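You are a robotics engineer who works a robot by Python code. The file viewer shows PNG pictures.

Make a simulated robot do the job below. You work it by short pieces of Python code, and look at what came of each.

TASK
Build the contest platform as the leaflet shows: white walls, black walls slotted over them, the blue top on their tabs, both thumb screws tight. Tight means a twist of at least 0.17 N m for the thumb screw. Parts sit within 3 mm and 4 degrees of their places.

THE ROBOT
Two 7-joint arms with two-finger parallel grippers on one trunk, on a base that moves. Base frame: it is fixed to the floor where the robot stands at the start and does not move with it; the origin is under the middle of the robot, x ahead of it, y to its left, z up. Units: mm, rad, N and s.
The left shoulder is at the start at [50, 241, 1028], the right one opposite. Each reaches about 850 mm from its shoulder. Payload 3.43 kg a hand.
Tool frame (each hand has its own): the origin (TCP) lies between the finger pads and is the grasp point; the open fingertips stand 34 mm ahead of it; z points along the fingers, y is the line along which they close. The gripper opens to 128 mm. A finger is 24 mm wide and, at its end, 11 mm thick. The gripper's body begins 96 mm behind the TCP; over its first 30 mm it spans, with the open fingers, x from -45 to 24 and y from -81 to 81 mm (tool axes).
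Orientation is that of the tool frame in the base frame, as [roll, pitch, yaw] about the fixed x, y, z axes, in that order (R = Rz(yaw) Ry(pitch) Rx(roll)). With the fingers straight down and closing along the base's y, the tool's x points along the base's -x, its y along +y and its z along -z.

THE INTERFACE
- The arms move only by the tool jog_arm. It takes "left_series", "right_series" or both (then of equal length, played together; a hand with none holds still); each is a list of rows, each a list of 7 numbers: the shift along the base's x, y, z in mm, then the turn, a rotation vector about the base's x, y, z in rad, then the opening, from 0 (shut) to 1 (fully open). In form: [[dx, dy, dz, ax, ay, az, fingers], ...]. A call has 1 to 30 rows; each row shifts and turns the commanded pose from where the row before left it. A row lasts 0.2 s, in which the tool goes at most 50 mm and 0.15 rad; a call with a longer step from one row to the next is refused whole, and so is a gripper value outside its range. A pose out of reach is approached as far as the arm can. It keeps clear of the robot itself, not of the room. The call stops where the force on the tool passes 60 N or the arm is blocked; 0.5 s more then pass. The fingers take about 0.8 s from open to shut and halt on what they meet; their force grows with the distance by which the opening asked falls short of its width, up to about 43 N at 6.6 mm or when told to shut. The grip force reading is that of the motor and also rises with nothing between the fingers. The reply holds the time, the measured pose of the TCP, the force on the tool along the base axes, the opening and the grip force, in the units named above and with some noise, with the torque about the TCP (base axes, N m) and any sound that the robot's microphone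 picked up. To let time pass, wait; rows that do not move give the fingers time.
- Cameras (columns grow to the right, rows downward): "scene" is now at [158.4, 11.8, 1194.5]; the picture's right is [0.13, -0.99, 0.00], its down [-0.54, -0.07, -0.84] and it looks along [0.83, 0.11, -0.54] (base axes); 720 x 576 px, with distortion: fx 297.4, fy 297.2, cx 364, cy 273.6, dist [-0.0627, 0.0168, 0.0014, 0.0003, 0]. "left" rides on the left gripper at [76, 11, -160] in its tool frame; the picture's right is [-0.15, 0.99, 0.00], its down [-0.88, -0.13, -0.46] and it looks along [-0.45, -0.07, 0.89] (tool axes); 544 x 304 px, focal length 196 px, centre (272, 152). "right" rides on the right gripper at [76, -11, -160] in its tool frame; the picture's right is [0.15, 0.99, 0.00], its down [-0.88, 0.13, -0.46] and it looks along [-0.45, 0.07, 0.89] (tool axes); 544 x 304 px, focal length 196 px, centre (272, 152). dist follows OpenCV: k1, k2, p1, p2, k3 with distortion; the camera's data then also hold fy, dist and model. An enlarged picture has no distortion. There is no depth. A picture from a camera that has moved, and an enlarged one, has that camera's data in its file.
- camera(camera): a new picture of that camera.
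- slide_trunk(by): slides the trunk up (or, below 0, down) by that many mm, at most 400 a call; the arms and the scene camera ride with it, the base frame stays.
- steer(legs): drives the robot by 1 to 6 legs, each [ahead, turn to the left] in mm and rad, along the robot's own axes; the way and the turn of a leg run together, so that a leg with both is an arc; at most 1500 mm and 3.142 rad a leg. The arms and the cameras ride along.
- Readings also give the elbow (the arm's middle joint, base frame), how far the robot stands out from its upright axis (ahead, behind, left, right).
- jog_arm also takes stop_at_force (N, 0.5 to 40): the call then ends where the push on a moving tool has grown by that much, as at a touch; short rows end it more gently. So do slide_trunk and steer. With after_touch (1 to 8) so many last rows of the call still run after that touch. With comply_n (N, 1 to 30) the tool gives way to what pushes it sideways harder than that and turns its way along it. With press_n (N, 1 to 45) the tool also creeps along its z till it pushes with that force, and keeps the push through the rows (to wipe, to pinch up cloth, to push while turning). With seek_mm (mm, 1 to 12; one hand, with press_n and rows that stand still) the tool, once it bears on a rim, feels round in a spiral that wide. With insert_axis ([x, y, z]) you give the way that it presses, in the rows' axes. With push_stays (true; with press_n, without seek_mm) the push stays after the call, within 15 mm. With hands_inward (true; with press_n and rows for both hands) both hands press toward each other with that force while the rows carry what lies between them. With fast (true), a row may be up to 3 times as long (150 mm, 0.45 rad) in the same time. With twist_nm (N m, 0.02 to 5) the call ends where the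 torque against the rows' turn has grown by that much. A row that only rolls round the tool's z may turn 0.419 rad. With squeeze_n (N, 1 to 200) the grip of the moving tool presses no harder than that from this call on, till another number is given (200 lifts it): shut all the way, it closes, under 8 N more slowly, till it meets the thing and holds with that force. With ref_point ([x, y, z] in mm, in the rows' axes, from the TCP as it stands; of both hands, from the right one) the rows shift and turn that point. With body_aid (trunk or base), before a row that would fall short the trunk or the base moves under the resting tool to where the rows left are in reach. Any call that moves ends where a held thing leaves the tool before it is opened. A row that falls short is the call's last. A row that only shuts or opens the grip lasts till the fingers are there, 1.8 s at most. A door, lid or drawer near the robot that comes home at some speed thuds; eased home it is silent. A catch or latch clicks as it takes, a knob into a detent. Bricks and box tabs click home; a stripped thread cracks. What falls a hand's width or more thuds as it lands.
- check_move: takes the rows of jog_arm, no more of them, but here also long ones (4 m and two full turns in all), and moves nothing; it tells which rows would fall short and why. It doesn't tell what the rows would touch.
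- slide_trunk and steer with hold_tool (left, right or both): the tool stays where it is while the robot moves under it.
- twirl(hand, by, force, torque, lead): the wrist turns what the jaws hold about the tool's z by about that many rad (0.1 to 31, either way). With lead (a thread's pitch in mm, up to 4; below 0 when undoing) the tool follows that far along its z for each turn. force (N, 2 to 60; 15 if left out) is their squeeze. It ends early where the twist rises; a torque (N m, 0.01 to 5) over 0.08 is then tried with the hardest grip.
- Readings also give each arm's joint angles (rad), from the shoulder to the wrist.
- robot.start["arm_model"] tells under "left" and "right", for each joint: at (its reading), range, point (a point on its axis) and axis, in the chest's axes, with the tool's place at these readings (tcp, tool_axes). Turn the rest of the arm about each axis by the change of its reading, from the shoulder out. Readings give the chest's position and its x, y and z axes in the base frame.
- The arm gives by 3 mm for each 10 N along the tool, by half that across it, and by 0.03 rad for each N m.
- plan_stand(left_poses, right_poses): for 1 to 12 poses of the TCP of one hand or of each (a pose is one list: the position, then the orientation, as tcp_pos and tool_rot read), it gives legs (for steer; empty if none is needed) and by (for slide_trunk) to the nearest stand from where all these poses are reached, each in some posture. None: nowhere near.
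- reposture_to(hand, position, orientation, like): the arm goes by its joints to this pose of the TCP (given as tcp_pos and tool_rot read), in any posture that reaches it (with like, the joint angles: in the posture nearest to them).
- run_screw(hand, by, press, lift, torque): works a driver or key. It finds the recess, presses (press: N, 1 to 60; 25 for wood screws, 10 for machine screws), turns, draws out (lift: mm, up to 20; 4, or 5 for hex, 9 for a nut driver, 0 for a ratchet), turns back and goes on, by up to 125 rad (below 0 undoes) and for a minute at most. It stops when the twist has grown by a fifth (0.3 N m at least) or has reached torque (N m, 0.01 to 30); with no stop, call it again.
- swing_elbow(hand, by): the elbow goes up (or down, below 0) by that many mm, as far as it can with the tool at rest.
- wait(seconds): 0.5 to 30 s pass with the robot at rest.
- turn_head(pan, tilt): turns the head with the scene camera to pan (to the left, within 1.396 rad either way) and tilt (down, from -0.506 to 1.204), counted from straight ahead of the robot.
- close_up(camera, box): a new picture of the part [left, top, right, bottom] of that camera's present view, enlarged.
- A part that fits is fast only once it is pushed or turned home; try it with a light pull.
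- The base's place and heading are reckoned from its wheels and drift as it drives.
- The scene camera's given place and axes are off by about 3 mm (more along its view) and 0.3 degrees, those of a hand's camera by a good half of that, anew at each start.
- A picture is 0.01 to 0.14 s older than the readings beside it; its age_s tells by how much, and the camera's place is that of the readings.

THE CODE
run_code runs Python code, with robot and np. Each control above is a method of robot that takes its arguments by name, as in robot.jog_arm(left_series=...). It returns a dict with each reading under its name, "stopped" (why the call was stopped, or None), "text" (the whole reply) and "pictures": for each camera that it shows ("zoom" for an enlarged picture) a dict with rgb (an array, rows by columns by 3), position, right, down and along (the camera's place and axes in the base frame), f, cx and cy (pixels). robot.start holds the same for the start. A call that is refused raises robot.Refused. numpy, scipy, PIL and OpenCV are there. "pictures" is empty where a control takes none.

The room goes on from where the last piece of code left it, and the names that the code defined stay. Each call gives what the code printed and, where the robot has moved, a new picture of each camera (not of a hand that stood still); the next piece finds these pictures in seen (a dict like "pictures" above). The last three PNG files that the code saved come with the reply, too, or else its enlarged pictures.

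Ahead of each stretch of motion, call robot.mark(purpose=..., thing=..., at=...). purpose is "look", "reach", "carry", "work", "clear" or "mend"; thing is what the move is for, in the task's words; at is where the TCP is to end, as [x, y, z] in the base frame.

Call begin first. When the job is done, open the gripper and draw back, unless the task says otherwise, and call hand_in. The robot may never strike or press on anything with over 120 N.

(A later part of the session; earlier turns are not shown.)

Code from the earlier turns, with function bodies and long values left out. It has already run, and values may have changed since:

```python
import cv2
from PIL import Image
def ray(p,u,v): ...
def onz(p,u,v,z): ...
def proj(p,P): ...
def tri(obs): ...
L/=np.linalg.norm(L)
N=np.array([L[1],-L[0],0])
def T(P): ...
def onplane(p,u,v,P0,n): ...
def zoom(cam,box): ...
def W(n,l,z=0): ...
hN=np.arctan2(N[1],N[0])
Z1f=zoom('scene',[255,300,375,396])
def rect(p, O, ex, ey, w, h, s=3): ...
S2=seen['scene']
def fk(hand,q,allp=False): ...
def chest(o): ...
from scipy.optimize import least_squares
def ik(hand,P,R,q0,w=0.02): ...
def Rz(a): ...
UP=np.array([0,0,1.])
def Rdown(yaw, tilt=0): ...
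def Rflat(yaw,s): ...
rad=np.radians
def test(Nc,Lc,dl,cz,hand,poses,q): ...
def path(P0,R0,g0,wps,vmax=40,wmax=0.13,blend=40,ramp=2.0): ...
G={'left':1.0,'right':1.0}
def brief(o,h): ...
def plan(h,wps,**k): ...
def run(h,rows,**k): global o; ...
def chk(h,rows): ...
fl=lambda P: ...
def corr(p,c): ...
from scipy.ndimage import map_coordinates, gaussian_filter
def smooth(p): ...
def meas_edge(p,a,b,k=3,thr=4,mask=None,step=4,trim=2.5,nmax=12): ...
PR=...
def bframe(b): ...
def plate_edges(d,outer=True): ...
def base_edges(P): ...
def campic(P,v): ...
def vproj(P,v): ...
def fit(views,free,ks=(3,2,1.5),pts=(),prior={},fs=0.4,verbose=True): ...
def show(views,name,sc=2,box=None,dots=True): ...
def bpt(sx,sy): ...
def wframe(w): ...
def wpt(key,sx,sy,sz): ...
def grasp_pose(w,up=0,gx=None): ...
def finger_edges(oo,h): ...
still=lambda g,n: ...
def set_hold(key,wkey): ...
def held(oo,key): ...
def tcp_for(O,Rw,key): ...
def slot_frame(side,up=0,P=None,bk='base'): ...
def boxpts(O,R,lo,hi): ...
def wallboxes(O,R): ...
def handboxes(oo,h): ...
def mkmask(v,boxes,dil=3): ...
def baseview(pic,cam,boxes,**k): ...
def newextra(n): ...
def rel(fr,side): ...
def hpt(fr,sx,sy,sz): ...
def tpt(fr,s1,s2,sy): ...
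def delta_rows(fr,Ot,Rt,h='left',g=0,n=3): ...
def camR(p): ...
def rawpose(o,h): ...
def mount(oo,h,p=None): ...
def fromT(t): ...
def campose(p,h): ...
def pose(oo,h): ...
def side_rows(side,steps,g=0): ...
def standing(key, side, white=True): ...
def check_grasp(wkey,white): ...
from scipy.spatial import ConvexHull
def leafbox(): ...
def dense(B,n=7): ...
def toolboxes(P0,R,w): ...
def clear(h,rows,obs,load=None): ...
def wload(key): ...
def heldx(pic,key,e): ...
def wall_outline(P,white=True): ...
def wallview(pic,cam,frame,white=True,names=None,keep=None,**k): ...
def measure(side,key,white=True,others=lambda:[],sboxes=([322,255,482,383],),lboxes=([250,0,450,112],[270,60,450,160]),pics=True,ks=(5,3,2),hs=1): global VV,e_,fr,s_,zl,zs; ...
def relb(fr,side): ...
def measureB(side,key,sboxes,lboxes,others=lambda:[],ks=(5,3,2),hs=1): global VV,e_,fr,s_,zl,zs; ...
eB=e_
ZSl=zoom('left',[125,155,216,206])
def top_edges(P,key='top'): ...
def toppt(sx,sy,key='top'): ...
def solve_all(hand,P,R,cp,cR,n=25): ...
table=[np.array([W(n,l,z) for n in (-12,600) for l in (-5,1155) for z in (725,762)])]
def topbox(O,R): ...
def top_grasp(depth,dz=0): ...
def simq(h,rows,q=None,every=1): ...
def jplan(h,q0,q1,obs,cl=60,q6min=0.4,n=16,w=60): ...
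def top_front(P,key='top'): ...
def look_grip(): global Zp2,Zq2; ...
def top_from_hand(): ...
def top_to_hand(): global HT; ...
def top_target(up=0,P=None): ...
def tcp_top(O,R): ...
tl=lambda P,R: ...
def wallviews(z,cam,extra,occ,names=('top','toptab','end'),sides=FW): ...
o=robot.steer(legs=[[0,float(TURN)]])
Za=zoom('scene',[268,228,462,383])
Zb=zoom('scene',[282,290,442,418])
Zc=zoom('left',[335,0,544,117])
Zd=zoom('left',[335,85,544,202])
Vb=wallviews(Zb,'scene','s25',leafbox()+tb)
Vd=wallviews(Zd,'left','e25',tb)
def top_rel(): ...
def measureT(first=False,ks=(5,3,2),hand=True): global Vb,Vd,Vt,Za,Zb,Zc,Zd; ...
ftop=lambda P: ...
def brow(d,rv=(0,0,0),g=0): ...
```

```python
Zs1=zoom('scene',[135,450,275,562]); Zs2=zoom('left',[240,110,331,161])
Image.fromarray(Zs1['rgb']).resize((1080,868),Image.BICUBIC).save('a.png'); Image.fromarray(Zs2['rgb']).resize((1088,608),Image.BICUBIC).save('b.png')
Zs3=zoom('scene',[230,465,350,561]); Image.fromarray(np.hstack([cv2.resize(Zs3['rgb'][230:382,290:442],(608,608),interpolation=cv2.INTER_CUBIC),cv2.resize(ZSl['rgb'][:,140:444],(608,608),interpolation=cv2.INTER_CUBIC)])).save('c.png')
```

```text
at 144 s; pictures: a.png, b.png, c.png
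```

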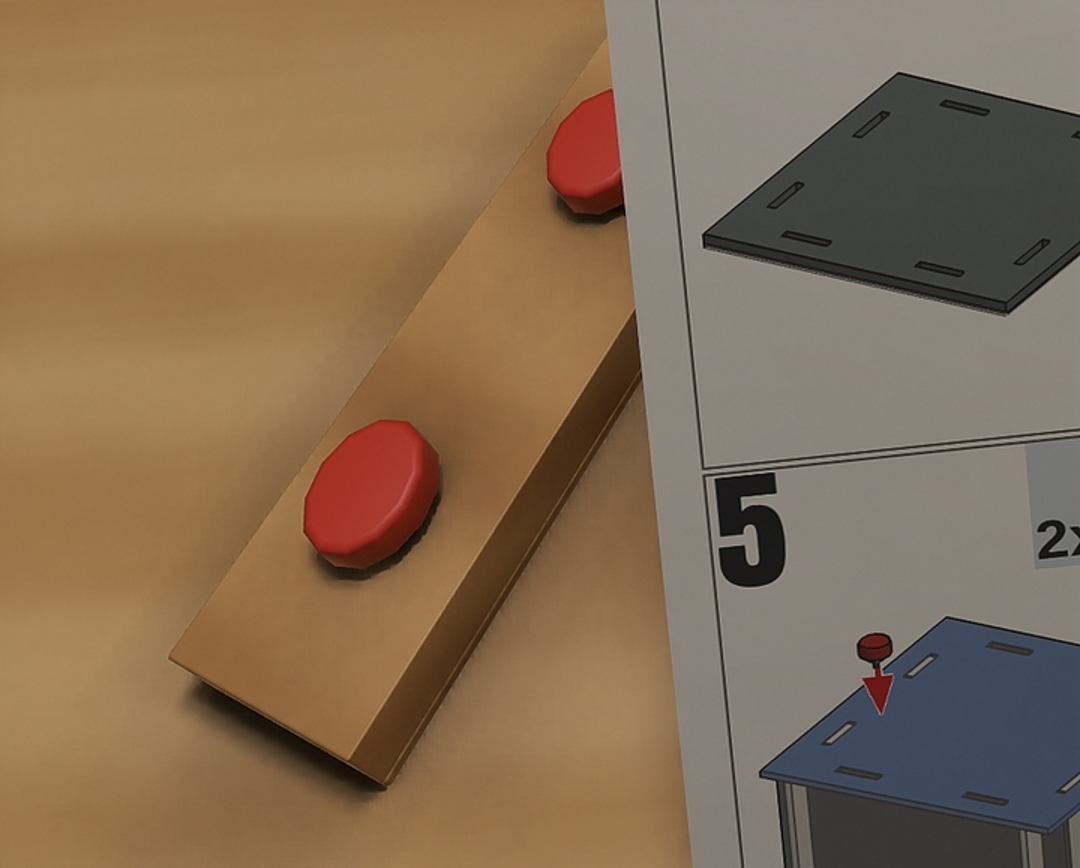

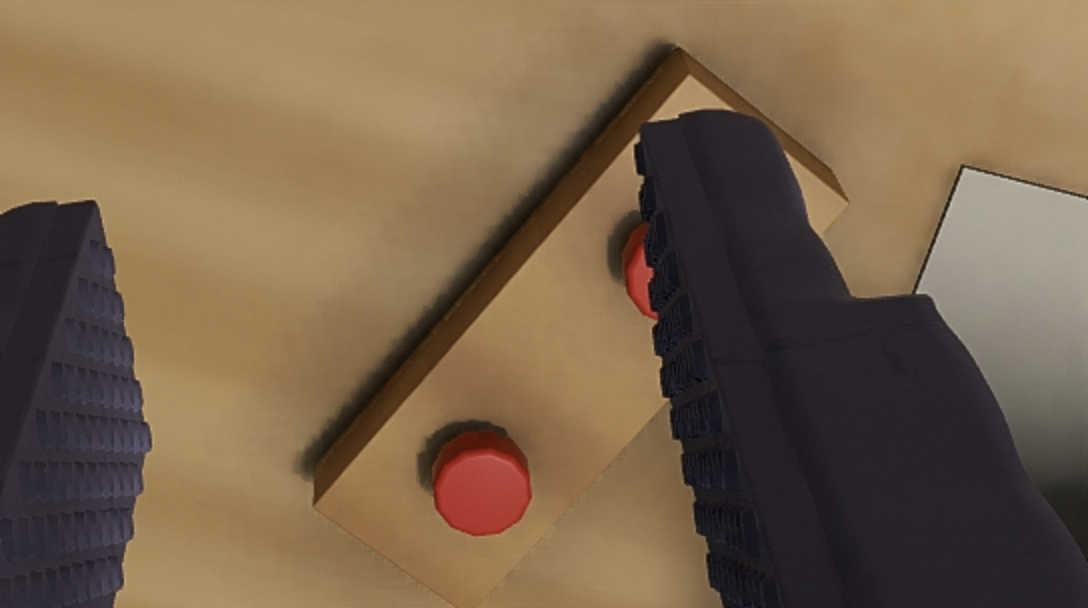

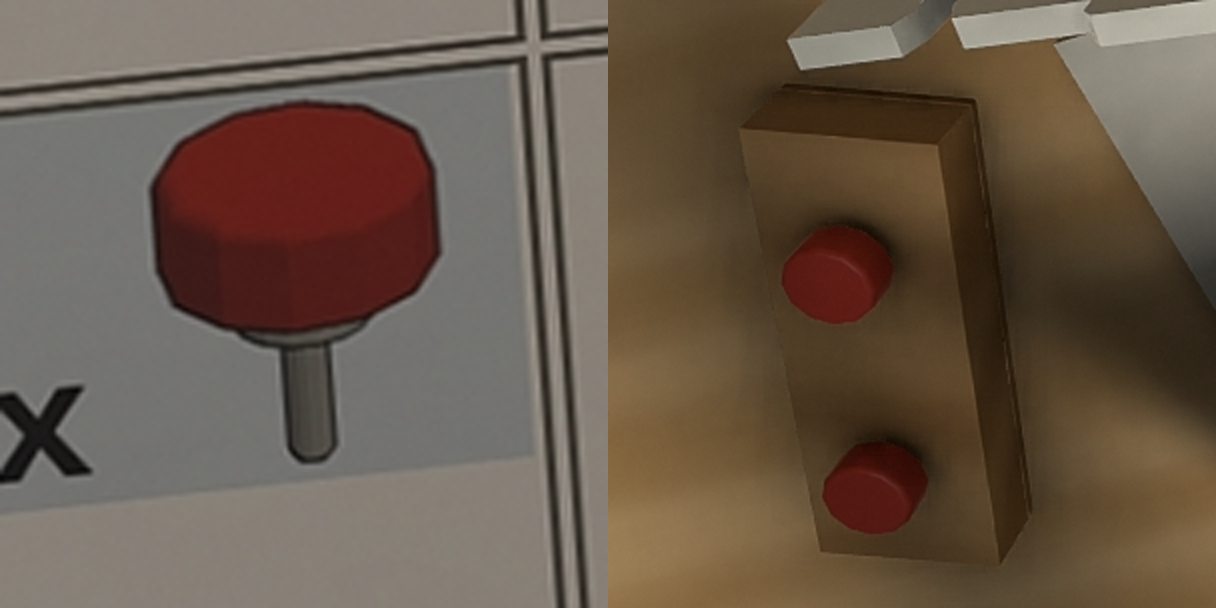

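```python
def redness(p):
    a=p['rgb'].astype(np.float32); return (a[...,0]-a[...,1]-np.abs(a[...,1]-a[...,2]))/(a[...,0]+10)
def red_contour(p,uv,th=0.36):
    m=cv2.resize(gaussian_filter(redness(p),0.5),None,fx=4,fy=4,interpolation=cv2.INTER_LINEAR)>th
    cs,_=cv2.findContours(m.astype(np.uint8),cv2.RETR_EXTERNAL,cv2.CHAIN_APPROX_NONE)
    cs=[(c[:,0]+.5)/4 for c in cs if len(c)>100]; c=min(cs,key=lambda c:np.linalg.norm(c.mean(0)-uv)); return c[::max(1,len(c)//120)]
def knob_pts(k,R=np.eye(3),O=None):
    a=rad(k[5])+hN+(np.arange(12)+.5)*np.pi/6; ring=np.stack([np.cos(a),np.sin(a),0*a],1)*k[3]
    return (W(*k[:3]) if O is None else O)+np.vstack([ring,ring-UP*k[4]])@R.T
def hull_d(uv,c):
    e=ConvexHull(uv).equations; return (c@e[:,:2].T+e[:,2]).max(1)
def fit_knob(views,k0,sig=(10,10,10,3,3,100),occ=None):
    cams=[campic(PR,v) for v in views]; C=[]
    for v,p in zip(views,cams):
        c=red_contour(p,proj(p,W(*k0[:3])))
        if v.get('mask'): c=np.array([x for x in c if v['mask'](x)])
        C.append(c)
    best=None
    for ph in (0,10,20):
        x0=np.array(k0,float); x0[5]+=ph
        s=least_squares(lambda k:np.concatenate([hull_d(proj(p,knob_pts(k)),c) for p,c in zip(cams,C)]+[(k-x0)/np.array(sig)]),x0,loss='soft_l1',f_scale=0.5)
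        if best is None or s.cost<best.cost: best=s
    k=best.x; k[5]%=30; print('knob',k.round(2),'rms',np.sqrt(np.mean(best.fun**2)).round(2)); return k
vs1=dict(pic=Zs1,cam='scene',extra='s25',mask=lambda c:c[0]<400+c[1]*0.09); vs2=dict(pic=Zs2,cam='left',extra='e25'); vs3=dict(pic=ZSl,cam='left',extra=eB)
K1=fit_knob([vs1,vs2],[108,890,805,12,12,0])
K1b=fit_knob([vs3],K1,sig=(10,10,.1,3,3,100)); K2b=fit_knob([vs3],[170,862,K1[2],12,12,0],sig=(10,10,.1,3,3,100))
K2=fit_knob([vs1],[170,862,K1[2],K1[3],K1[4],0],sig=(10,10,.01,.01,.01,100))
fit_knob([dict(pic=Z1f,cam='scene')],K1,sig=(10,10,.1,3,3,100))
c1p,c2p=campic(PR,vs1),campic(PR,vs2)
print('block corner',T(tri([(c1p,170/1.5,659/1.5),(c2p,314/2,507/2)])[0]))
print('leaf TL',T(onz(corr(seen['scene'],PR['scene']),206,402,1030)), 'leaf BL',T(onz(S2,302,219,762)))
zz=campic(PR,dict(pic=Za,cam='scene',extra='s25')); print('hole dia',np.linalg.norm(onz(zz,349,398,963.4)-onz(zz,365,398,963.4)))
```

```text
knob [119.01 891.45 800.84  11.57  10.19  20.19] rms 0.98
knob [116.45 892.92 800.85  11.22  11.06  20.64] rms 0.28
knob [180.66 863.24 800.84  11.42  10.78  20.09] rms 0.25
knob [182.69 862.01 800.84  11.57  10.19  22.31] rms 1.23
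knob [113.65 893.3  800.84  11.47  10.87  19.7 ] rms 0.51
block corner [ 97.481 928.453 783.91 ]
leaf TL [ 167.491  792.653 1030.   ] leaf BL [ 20.084 804.211 762.   ]
hole dia 6.240553140327031
at 144 s; pictures: none, as the robot has not moved
```

```python
K1=np.array([118.2,891.7,800.8,11.3,11,20.3]); K2=np.array([181.8,862.2,800.8,11.3,11,20.3])
PR0,RR0=pose(o,'right'); PL0,RL0=pose(o,'left')
G['right']=0.22
Pr1=PR0-RR0[:,2]*45; Pr2=PR0-RR0[:,2]*90+UP*30
rr=plan('right',[(Pr1,RR0,0.45),(Pr2,RR0,0.6)],vmax=15,blend=20)
Rk=Rdown(hN+rad(260.3)); Pk=W(K1[0],K1[1],K1[2]+34+14)
rl=plan('left',[(Pk+UP*110+L*15,Rk,0.33),(Pk,Rk,0.31)],vmax=28,wmax=0.14,blend=50)
obs={'leaf':leafbox(),'table':table,**{s:wallboxes(*slot_frame(s)) for s in ('near','left')}}
n=max(len(rr),len(rl)); rr+=still(0.6,n-len(rr)); rl+=still(0.31,n-len(rl))
ca=clear('left',rl,obs); cb=clear('right',rr,{'leaf':leafbox()}); t1=robot.check_move(left_series=rl,right_series=rr)['text']; print(t1); simq('left',rl,every=4)
if min(ca,cb)>20 and 'every row' in t1:
    robot.mark(purpose='clear',thing='blue top',at=fl(Pr2))
    run('right',still(0.14,1)+still(0.22,2))
    robot.mark(purpose='reach',thing='first thumb screw',at=fl(Pk-UP*25))
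    o=robot.jog_arm(left_series=rl,right_series=rr); G.update(left=0.31,right=0.6); brief(o,'left'); brief(o,'right')
    Zk=zoom('left',[215,80,335,147]); Zk2=zoom('scene',[95,390,275,534])
```

```text
{('hand', 'leaf'): (27.0, 14), ('hand', 'table'): (52.8, 14), ('hand', 'near'): (118.8, 9), ('hand', 'left'): (123.0, 14)}
{('hand', 'leaf'): (77.4, 0)}
every row is in reach
0 [ 2.07  0.83 -1.83  1.43 -1.26  1.73  0.94] 0.0 0.28 wrist [ 276.  954. 1371.] elbow [  13. 1088. 1316.]
4 [ 2.04  1.01 -1.91  1.85 -1.32  1.57  1.58] 0.0 0.44 wrist [ 208.  933. 1295.] elbow [ -24. 1124. 1290.]
8 [ 1.96  1.14 -2.01  2.18 -1.49  1.41  2.25] 0.0 0.33 wrist [ 138.  912. 1214.] elbow [ -49. 1143. 1262.]
12 [ 1.73  1.06 -2.14  2.2  -1.77  1.18  2.51] 0.0 0.31 wrist [ 118.  895. 1112.] elbow [ -23. 1133. 1230.]
14 [ 1.65  1.03 -2.15  2.16 -1.84  1.13  2.54] 0.0 0.35 wrist [ 118.  892. 1085.] elbow [ -13. 1128. 1217.]
right T [343.6 428.6 960.1] rot [-1.561, 0.001, -1.064] F [0.1, -0.8, -1.0] M [0.01, 0.01, 0.01] w 28.8 ff 0.0 q [1.246, 0.857, -1.976, 1.023, 0.426, 1.271, -0.705] stopped None
   | left_mean force: [-0.15, -0.04, -0.11]
   | right_mean force: [-0.18, 0.19, 0.11]
   | right joints allow a turn about the tool's z of: [3.84, -2.443]
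left T [119.1 891.4 847.8] rot [-3.139, -0.001, 0.533] F [0.1, -0.3, -0.8] M [0.0, 0.0, 0.0] w 39.0 ff 0.0 q [1.648, 1.023, -2.154, 2.161, -1.84, 1.126, 2.541] stopped None
   | left joints allow a turn about the tool's z of: [5.585, -0.524]
   | right joints allow a turn about the tool's z of: [3.665, -2.443]
right T [324.6 341.2 986.5] rot [-1.564, 0.001, -1.061] F [-0.2, -0.8, 0.2] M [-0.01, 0.02, -0.04] w 75.5 ff 0.0 q [1.269, 0.991, -1.962, 0.948, 0.356, 1.459, -0.621] stopped None
   | left joints allow a turn about the tool's z of: [5.585, -0.524]
   | right joints allow a turn about the tool's z of: [3.665, -2.443]
at 150 s; pictures: scene, right, left, 330_zoom.png, 331_zoom.png
```

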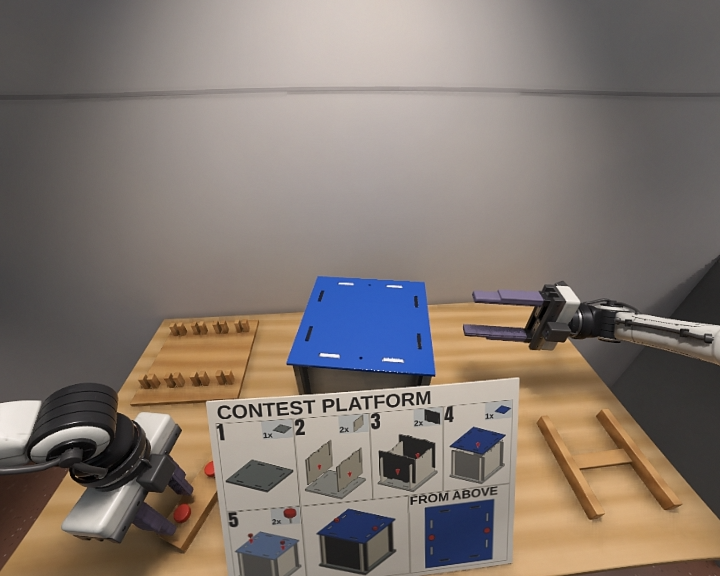

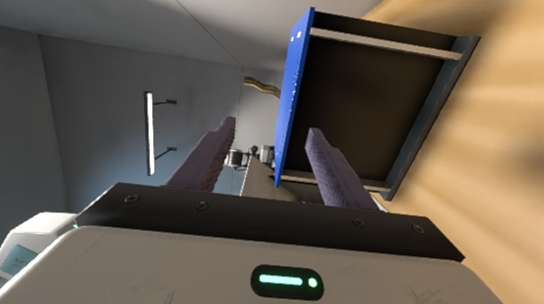

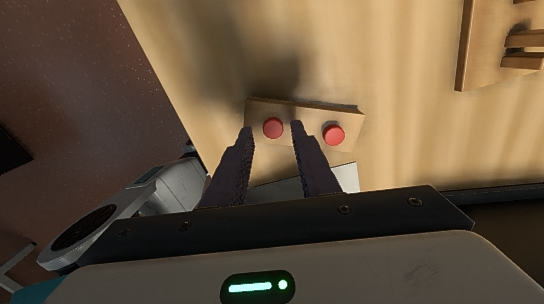

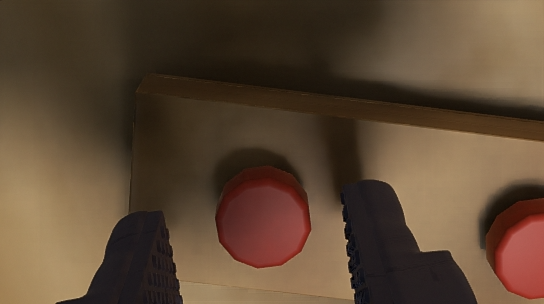

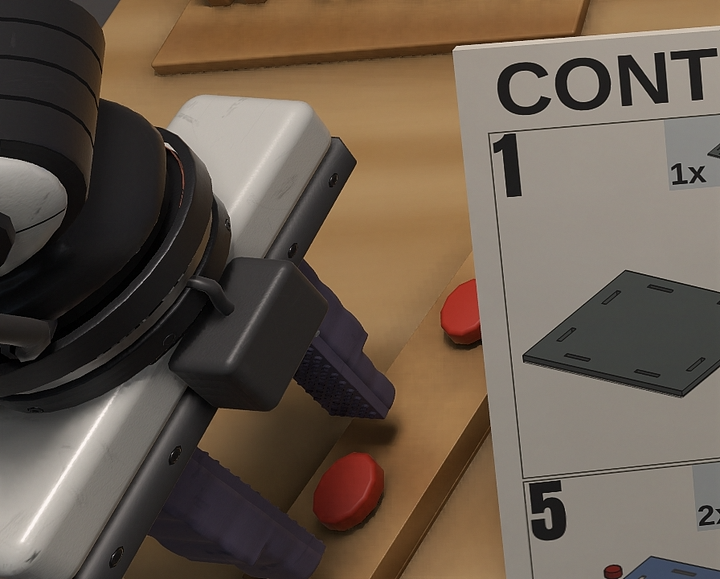

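```python
Zk=zoom('left',[245,95,365,162])
vk=dict(pic=Zk,cam='left'); vk2=dict(pic=Zk2,cam='scene',extra='s25',mask=lambda c:c[0]<470)
fit_knob([vk],K1,sig=(10,10,.01,3,3,100))
K1=fit_knob([vk,vk2],K1); K2=fit_knob([vk,vk2],K2)
P0,R0_=pose(o,'left'); print('knob in tool',R0_.T@(W(*K1[:3])-P0))
def knob_edges(k):
    p=knob_pts(k); return lambda P:np.array([[p[i],p[(i+1)%12]] for i in range(12)]+[[p[12+i],p[12+(i+1)%12]] for i in range(12)])
show([dict(pic=Zk,cam='left',edges=knob_edges(K1)),dict(pic=Zk,cam='left',edges=finger_edges(o,'left')),dict(pic=Zk,cam='left',edges=knob_edges(K2))],'a.png')
show([dict(pic=Zk2,cam='scene',extra='s25',edges=knob_edges(K1)),dict(pic=Zk2,cam='scene',extra='s25',edges=finger_edges(o,'left'))],'b.png',sc=3,box=[150,280,500,579])
pl=corr(seen['left'],PR['left']); print('foot',T(onz(pl,356,162,763)),T(onz(pl,255,187,763)))
ps=campic(PR,vk2); print([T(onplane(ps,453,47,W(0,l,0),L)) for l in (795,800,805)])
```

```text
knob [120.43 891.44 800.8   11.6    9.16  21.42] rms 1.03
knob [119.93 891.28 800.38  11.44  10.85  22.48] rms 1.73
knob [183.9  861.89 800.34  11.78   9.03  19.77] rms 2.24
knob in tool [ 0.002  1.046 47.405]
foot [213.52  794.833 763.   ] [ 60.678 797.442 763.   ]
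[array([ 170.34 ,  795.   , 1028.324]), array([ 176.601,  800.   , 1018.586]), array([ 182.863,  805.   , 1008.848])]
at 150 s; pictures: a.png, b.png
```

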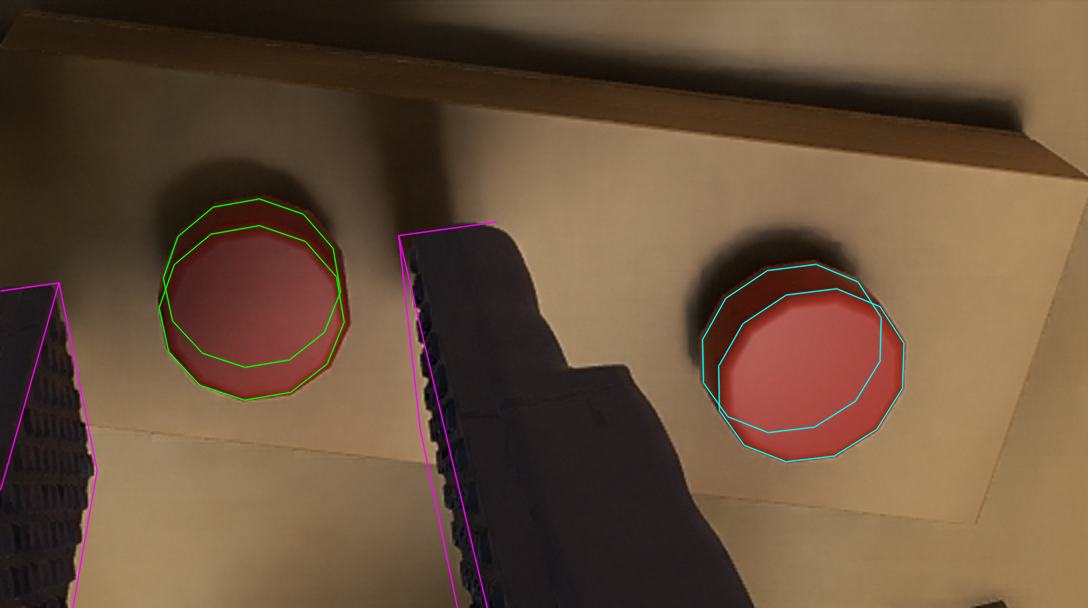

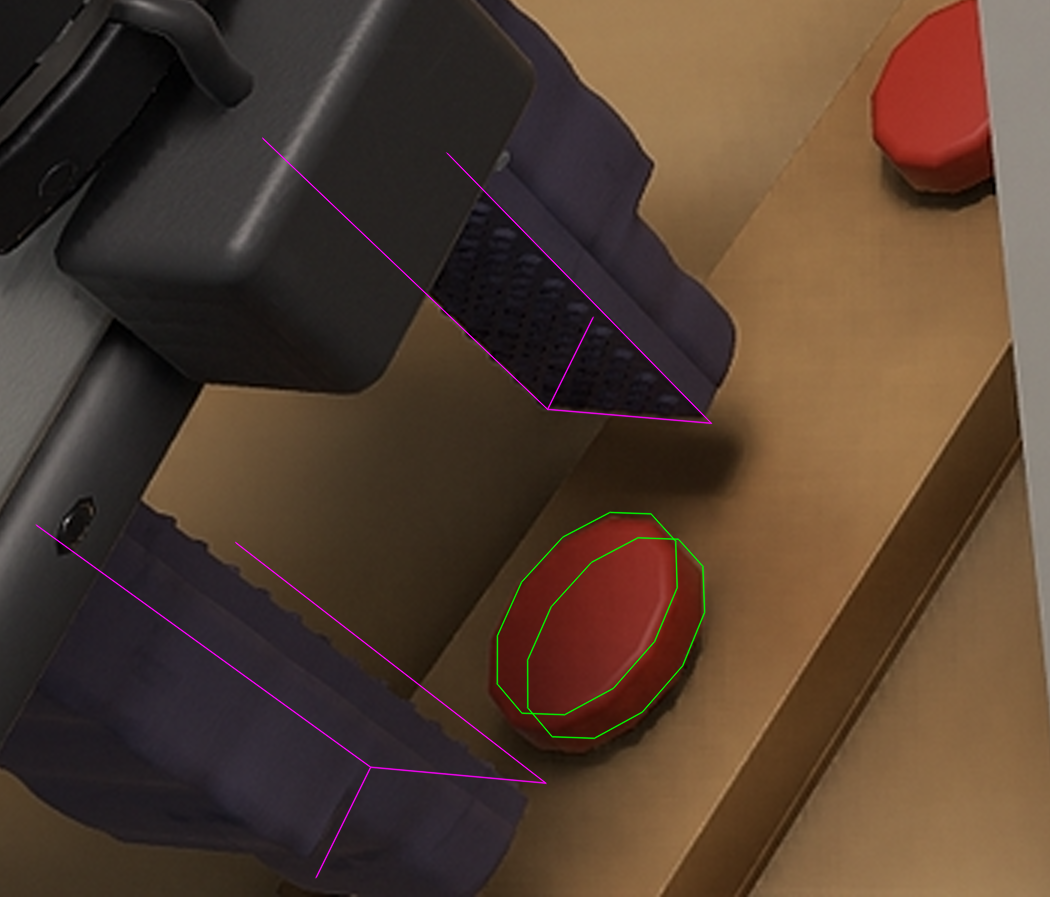

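```python
def leafbox(): return [np.array([W(n,l,z) for l in (372,799) for n,z in ((12,758),(163,1032),(172,1026),(217,758))])]
Pg=P0+R0_@np.array([0,1.0,23.8])
run('left',plan('left',[(Pg,R0_,0.27)],vmax=9))
def knob_now(K):
    z=zoom('left',[222,108,322,164]); k=fit_knob([dict(pic=z,cam='left')],K,sig=(10,10,.01,3,3,100))
    P0,R0_=pose(o,'left'); t=R0_.T@(W(*k[:3])-P0); print('knob in tool',t)
    show([dict(pic=z,cam='left',edges=knob_edges(k)),dict(pic=z,cam='left',edges=finger_edges(o,'left'))],'a.png'); return t
t=knob_now(K1)
```

```text
left T [119.5 891.3 826. ] rot [-3.139, -0.001, 0.534] F [0.0, 0.4, -0.2] M [-0.01, 0.02, 0.01] w 36.1 ff 0.0 q [1.587, 0.997, -2.164, 2.117, -1.888, 1.082, 2.553] stopped None
   | left joints allow a turn about the tool's z of: [5.585, -0.524]
knob [118.99 890.93 800.38  11.69   9.49  21.19] rms 2.32
knob in tool [-0.535 -0.347 25.591]
at 151 s; pictures: scene, left, a.png
```

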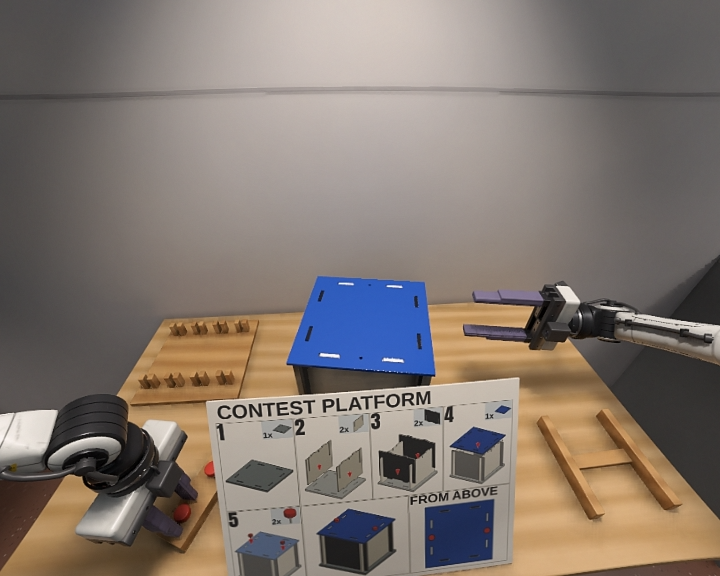

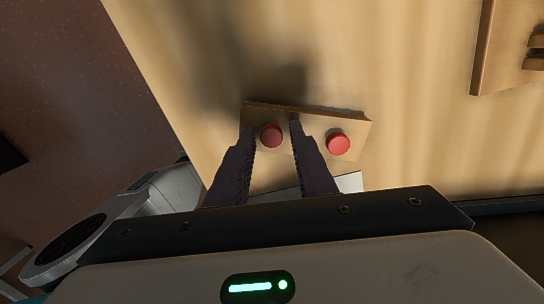

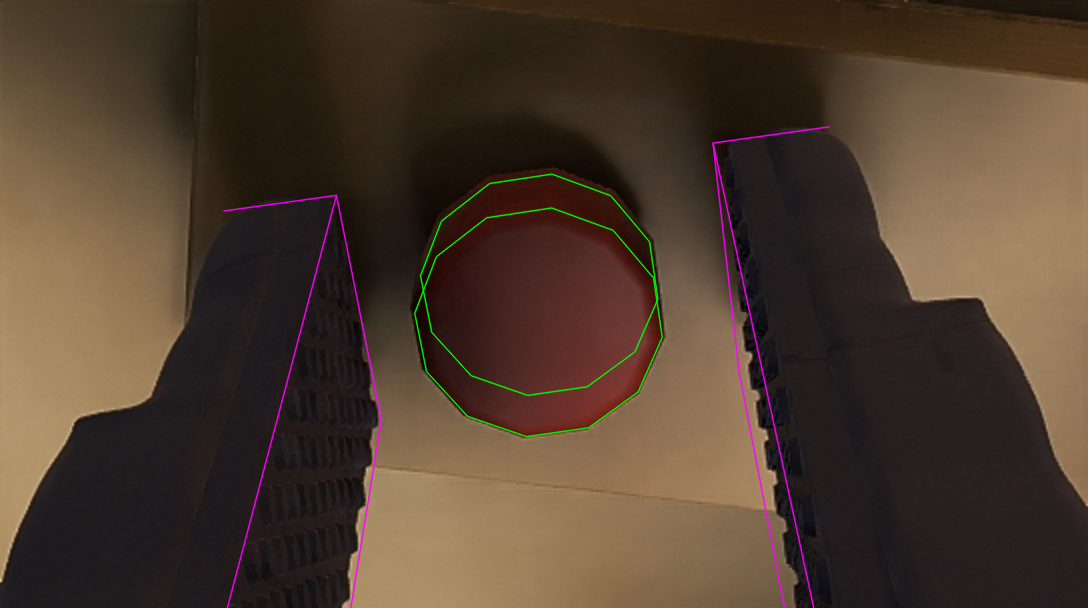

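```python
run('left',[[0,0,-1.8,0,0,0,0.24]]+still(0,3),squeeze_n=25)
P0,R0_=pose(o,'left'); kt=R0_.T@(W(*K1[:3])-P0); print(kt)
def hole(s):
    O,R=bframe(PR['base']); return O+R@np.array([s*PR['dim'][1],0,PR['wd'][0]+6])
Rh=Rdown(hN+rad(190)); Ph=hole(-1)+UP*(34+24+14)
rows=plan('left',[(P0+UP*50,R0_,0),(W(265,865,1062),Rdown(hN+rad(245)),0),(Ph+UP*28,Rh,0),(Ph,Rh,0)],vmax=30,wmax=0.13,blend=[20,50,16])
sl_=lambda P,R:[boxpts(P,R,(-12,-12,22),(12,12,60))]
obs={'leaf':leafbox(),'plat':topbox(*top_target(0))+topbox(*top_target(-190))}
if abs(o['left_gripper_width']-22)<3 and clear('left',rows,obs,sl_)>10 and 'every row' in chk('left',rows):
    robot.mark(purpose='carry',thing='first thumb screw',at=fl(Ph-UP*26))
    run('left',rows+still(0,1)); print(T(Ph),T(pose(o,'left')[0]))
    def views_at(P,hs=45,hr=45):
        out=[]
        for cam,hw in (('scene',hs),('right',hr),('left',hr)):
            u=proj(robot.camera(camera=cam)['pictures'][cam],P); hh=hw*(0.8 if cam=='scene' else 0.56)
            out.append(zoom(cam,[u[0]-hw,u[1]-hh,u[0]+hw,u[1]+hh]))
        return out
    Y=views_at(hole(-1)+UP*20,hs=60)
    for z,n in zip(Y,'abc'): Image.fromarray(cv2.resize(z['rgb'],None,fx=2,fy=2,interpolation=cv2.INTER_CUBIC)).save(n+'.png')
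```

```text
left T [120.8 890.5 822.2] rot [-3.139, -0.001, 0.534] F [-0.2, 0.4, -0.2] M [0.0, -0.01, 0.01] w 22.5 ff 24.6 q [1.581, 0.995, -2.164, 2.114, -1.892, 1.079, 2.555] stopped None
   | left_mean force: [0.21, -0.06, -0.21]
   | right_mean force: [-0.14, -0.01, 0.31]
   | left joints allow a turn about the tool's z of: [5.585, -0.524]
[ 0.55  -0.886 21.785]
{('hand', 'leaf'): (28.8, 3), ('hand', 'plat'): (38.0, 21), ('load', 'leaf'): (56.7, 8), ('load', 'plat'): (12.0, 21)}
22 every row is in reach
left T [ 268.4  585.9 1037. ] rot [3.138, 0.001, -0.695] F [-0.2, -0.6, -0.4] M [0.02, 0.01, 0.03] w 22.5 ff 24.8 q [1.798, -0.016, -1.707, 1.206, -1.309, 1.52, 1.326] stopped None
   | left joints allow a turn about the tool's z of: [4.363, -1.745]
[ 271.302  585.097 1035.443] [ 268.431  585.906 1037.008]
at 157 s; pictures: scene, left, a.png, b.png, c.png
```

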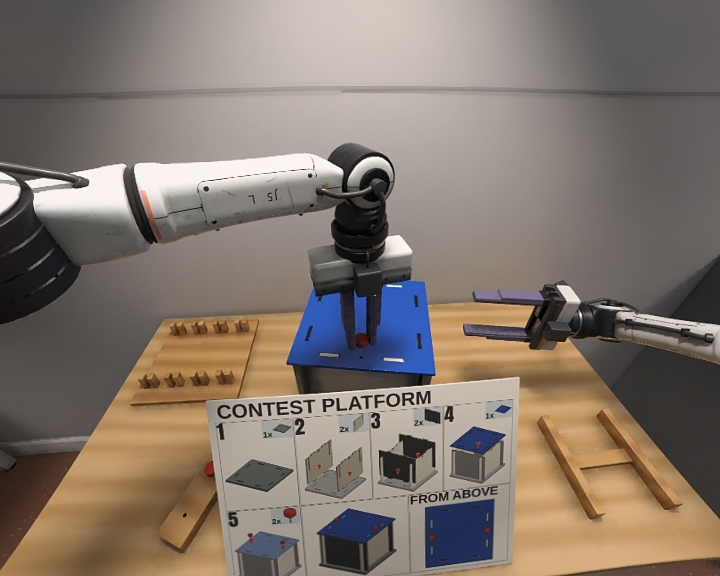

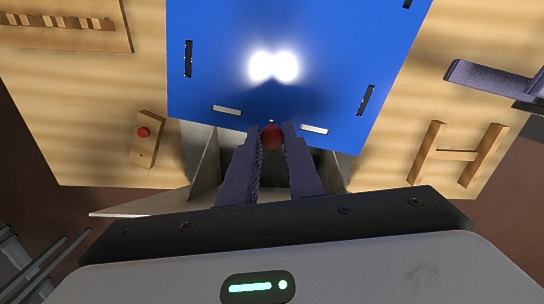

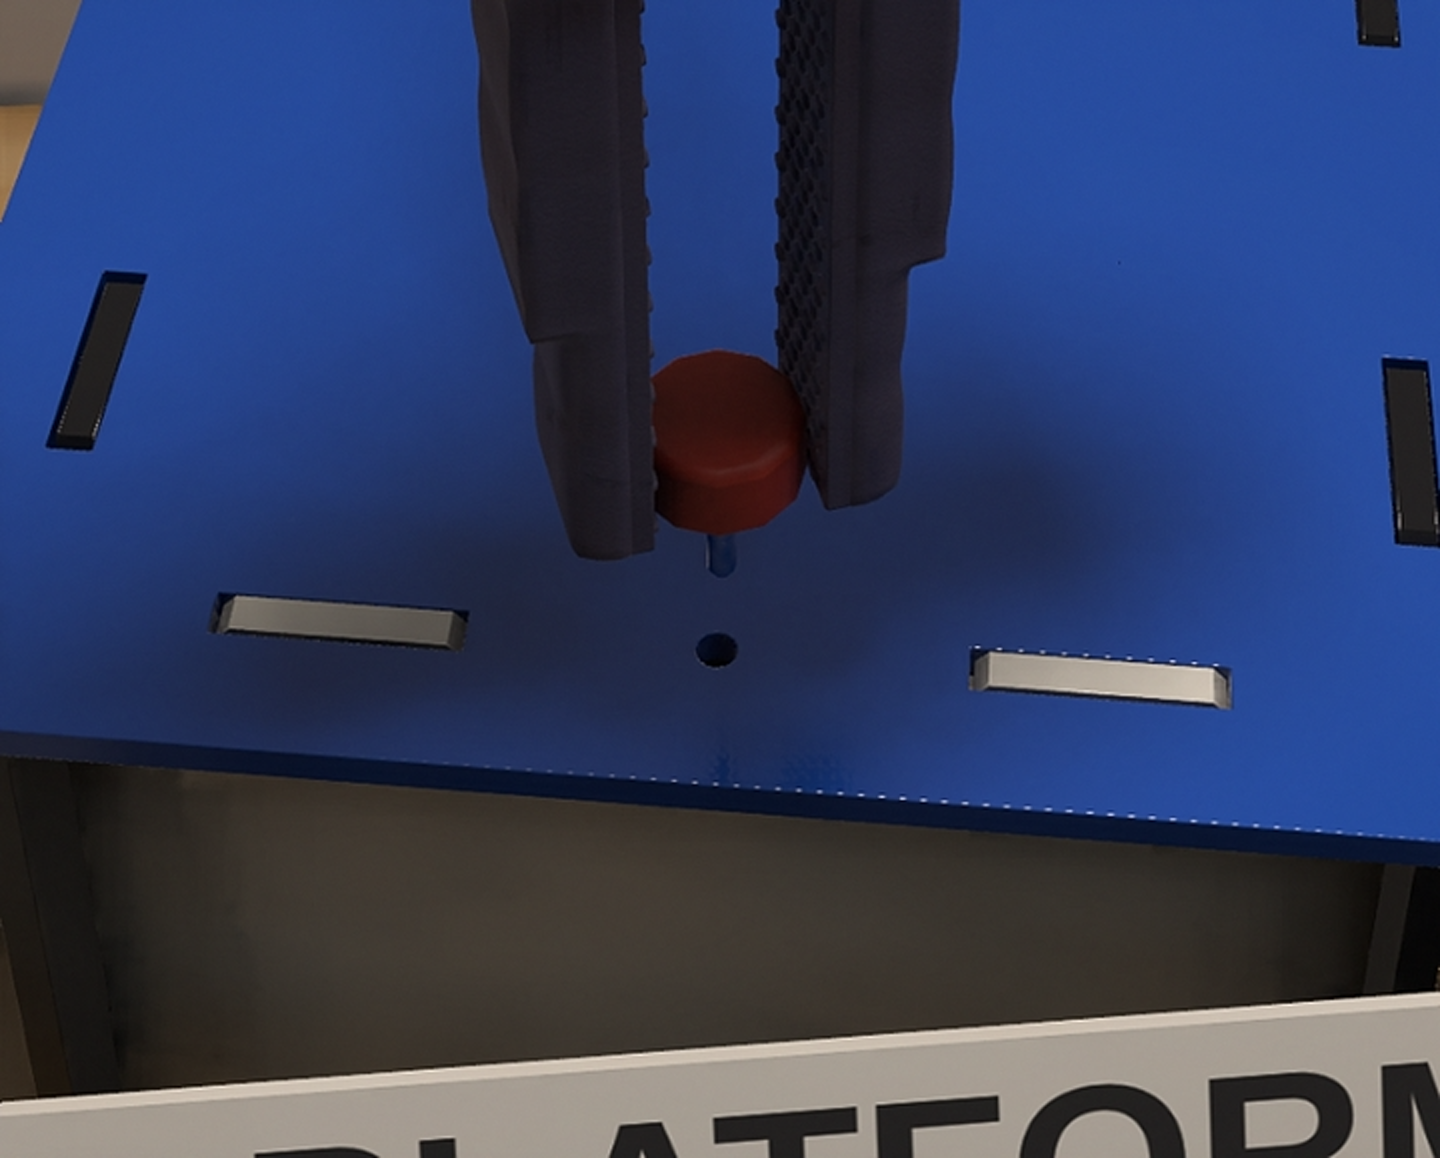

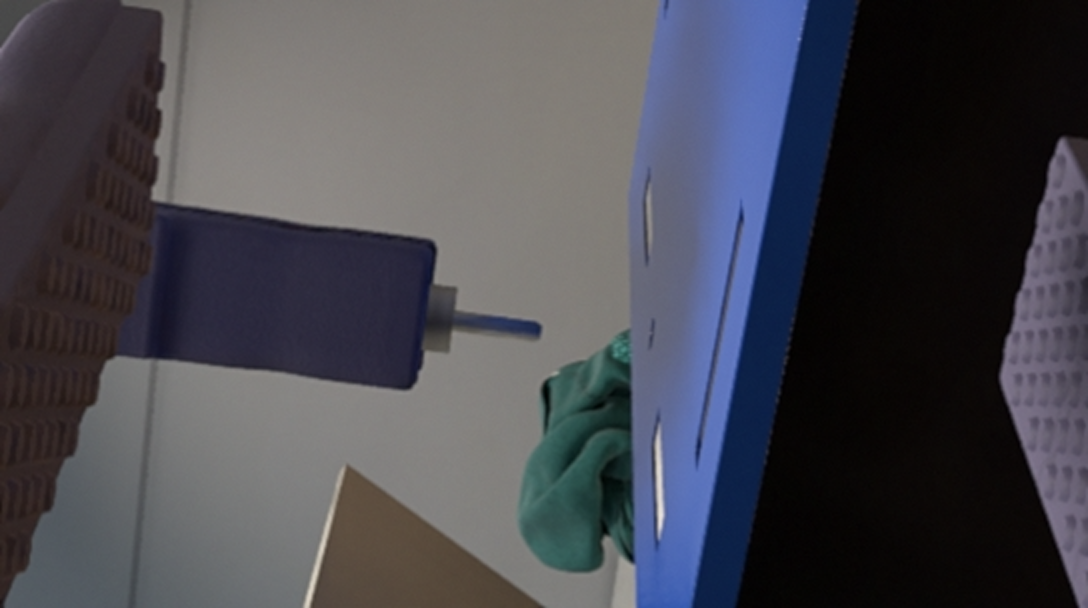

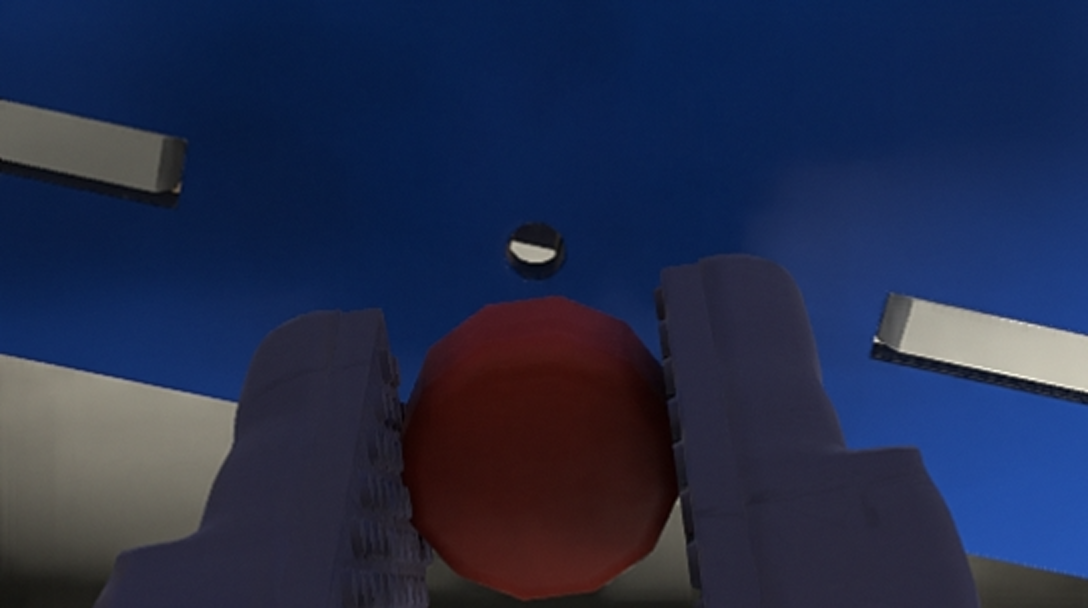

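```python
def tip_rel(Y,hs,ts,hr,tr,H0):
    ps=campic(PR,dict(pic=Y[0],cam='scene',extra='s25')); pr=corr(Y[1],PR['right'])
    ds=proj(ps,H0)-np.array(hs)/2; dr=proj(pr,H0)-np.array(hr)/2
    X,e=tri([(ps,*(np.array(ts)/2+ds)),(pr,*(np.array(tr)/2+dr))]); d=X-H0
    print('offsets px',ds.round(1),dr.round(1),'rel N,L,z',np.array([d@N,d@L,d[2]]).round(2),np.round(e,2)); return d
dt=tip_rel(Y,(716.5,650),(721,566),(652,333),(542,330.5),hole(-1))
pr=corr(Y[1],PR['right']); dr=proj(pr,hole(-1))-np.array([326,166.5])
for n,uv in dict(collar=(453,321),ftip=(426,317)).items(): print(n,T(onplane(pr,*(np.array(uv)/2+dr),hole(-1)+dt,L))-T(hole(-1)))
print('hole by left cam',T(onz(corr(Y[2],PR['left']),535/2,250/2,963.4))-T(pose(o,'left')[0]))
```

```text
offsets px [-0.3 -0.4] [ 5.1 -8.8] rel N,L,z [-1.86 -0.64 20.07] [0.32 0.32]
collar [-2.566 -0.637 36.035]
ftip [-2.497 -0.637 40.952]
hole by left cam [  2.519  -0.029 -73.608]
at 157 s; pictures: none, as the robot has not moved
```

```python
def trow(n,l,z,g=0,rv=(0,0,0)): return fl(np.r_[N*n+L*l+UP*z,rv,g])
run('left',[trow(0.7,0.2,-3),trow(0.7,0.2,-5),trow(0.4,0.1,-5),trow(0,0,-3.5)]+still(0,1))
def three(P,hs=60):
    global Y
    Y=views_at(P+UP*20,hs=hs)
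    for z,n in zip(Y[:2],'abc'): Image.fromarray(cv2.resize(z['rgb'],None,fx=2,fy=2,interpolation=cv2.INTER_CUBIC)[:800,:1000]).save(n+'.png')
three(hole(-1))
```

```text
left T [ 271.   587.2 1020.5] rot [3.138, 0.001, -0.695] F [-0.6, -0.3, 0.0] M [-0.01, 0.01, 0.02] w 22.5 ff 24.1 q [1.782, -0.016, -1.747, 1.211, -1.309, 1.477, 1.323] stopped None
   | left joints allow a turn about the tool's z of: [4.189, -1.745]
at 158 s; pictures: scene, left, a.png, b.png
```

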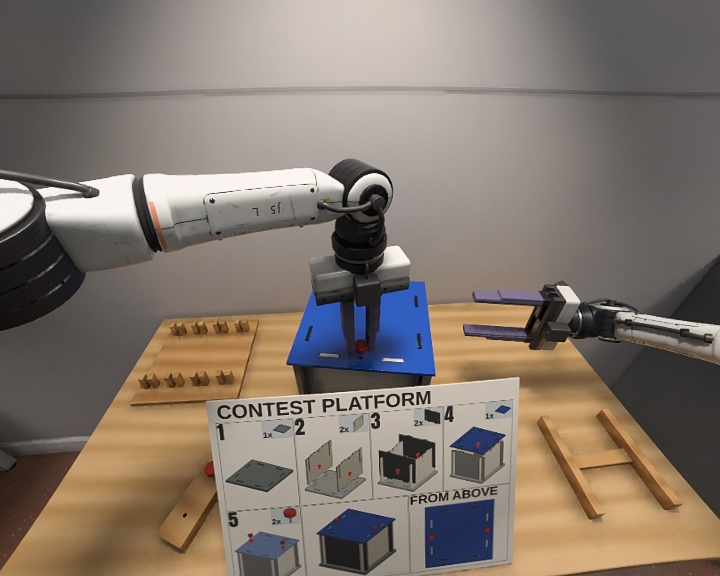

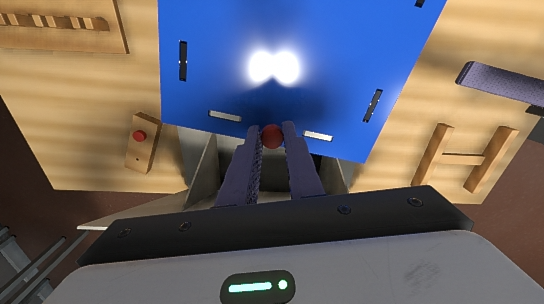

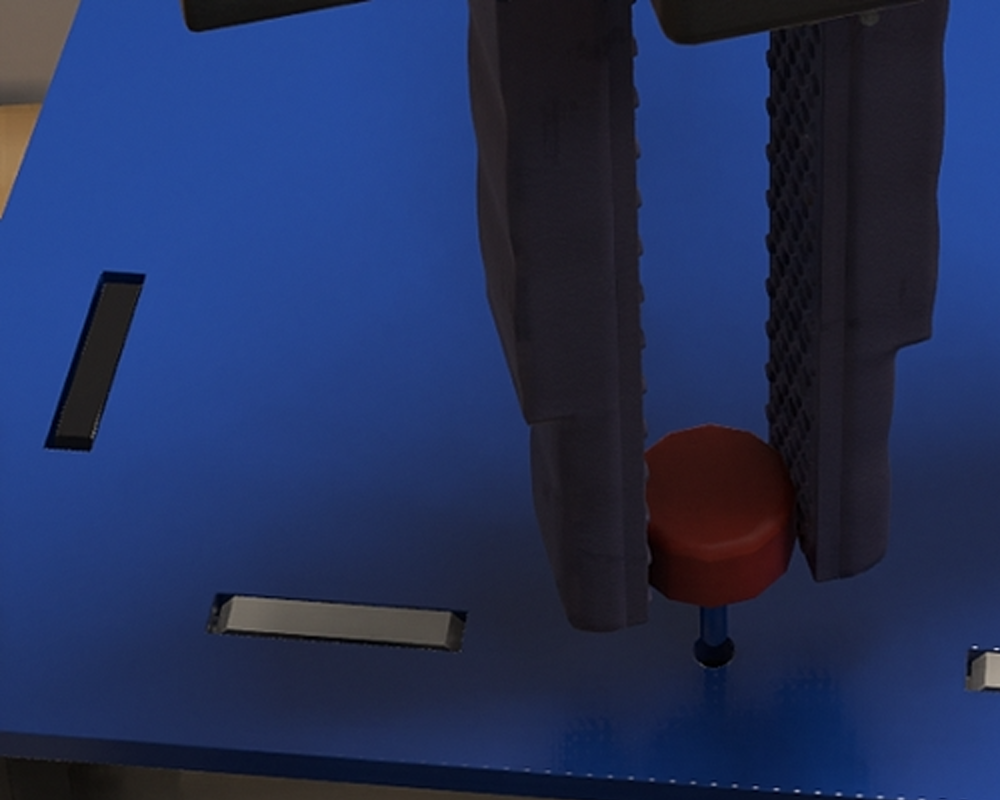

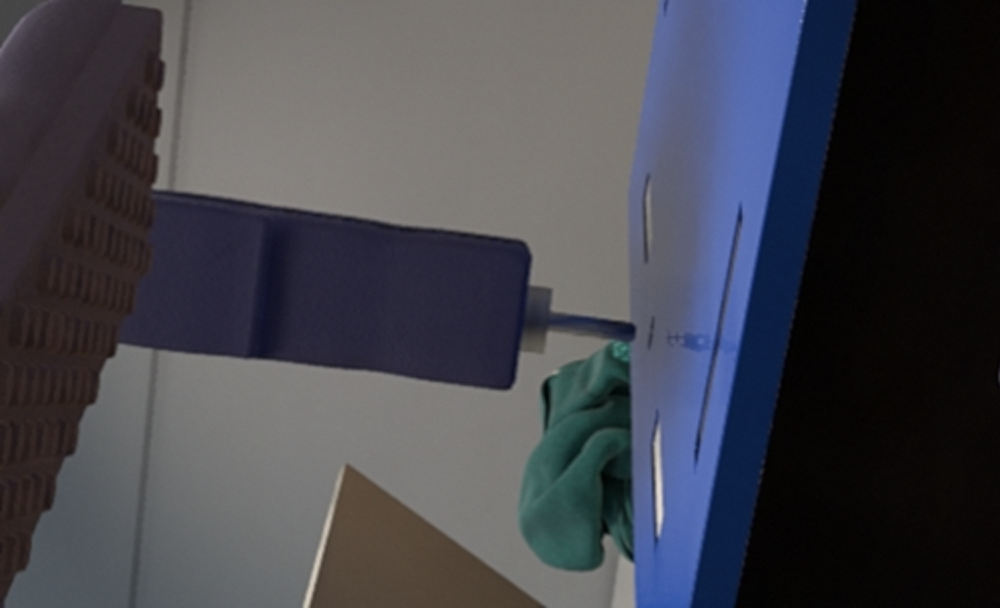

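```python
run('left',[trow(0,0,-1.5)]*12+still(0,2),stop_at_force=4); print(T(pose(o,'left')[0]))
three(hole(-1))
```

```text
left T [ 271.5  586.7 1004.6] rot [3.14, 0.001, -0.695] F [-0.6, 0.0, 0.1] M [0.05, 0.0, 0.03] w 22.3 ff 24.8 q [1.758, -0.019, -1.763, 1.21, -1.325, 1.456, 1.325] stopped stopped in row 14 (left hand): the force on the tool changed by as much as was asked; the commanded pose now lies on the row's line, as far along as the tool got
   | left_mean force: [-2.25, -0.6, 3.95]
   | right_mean force: [0.25, -0.08, -0.08]
   | left joints allow a turn about the tool's z of: [4.189, -1.745]
   | stopped in row 14 (left hand): the force on the tool changed by as much as was asked; the commanded pose now lies on the row's line, as far along as the tool got
[ 271.491  586.657 1004.581]
at 162 s; pictures: scene, left, a.png, b.png
```

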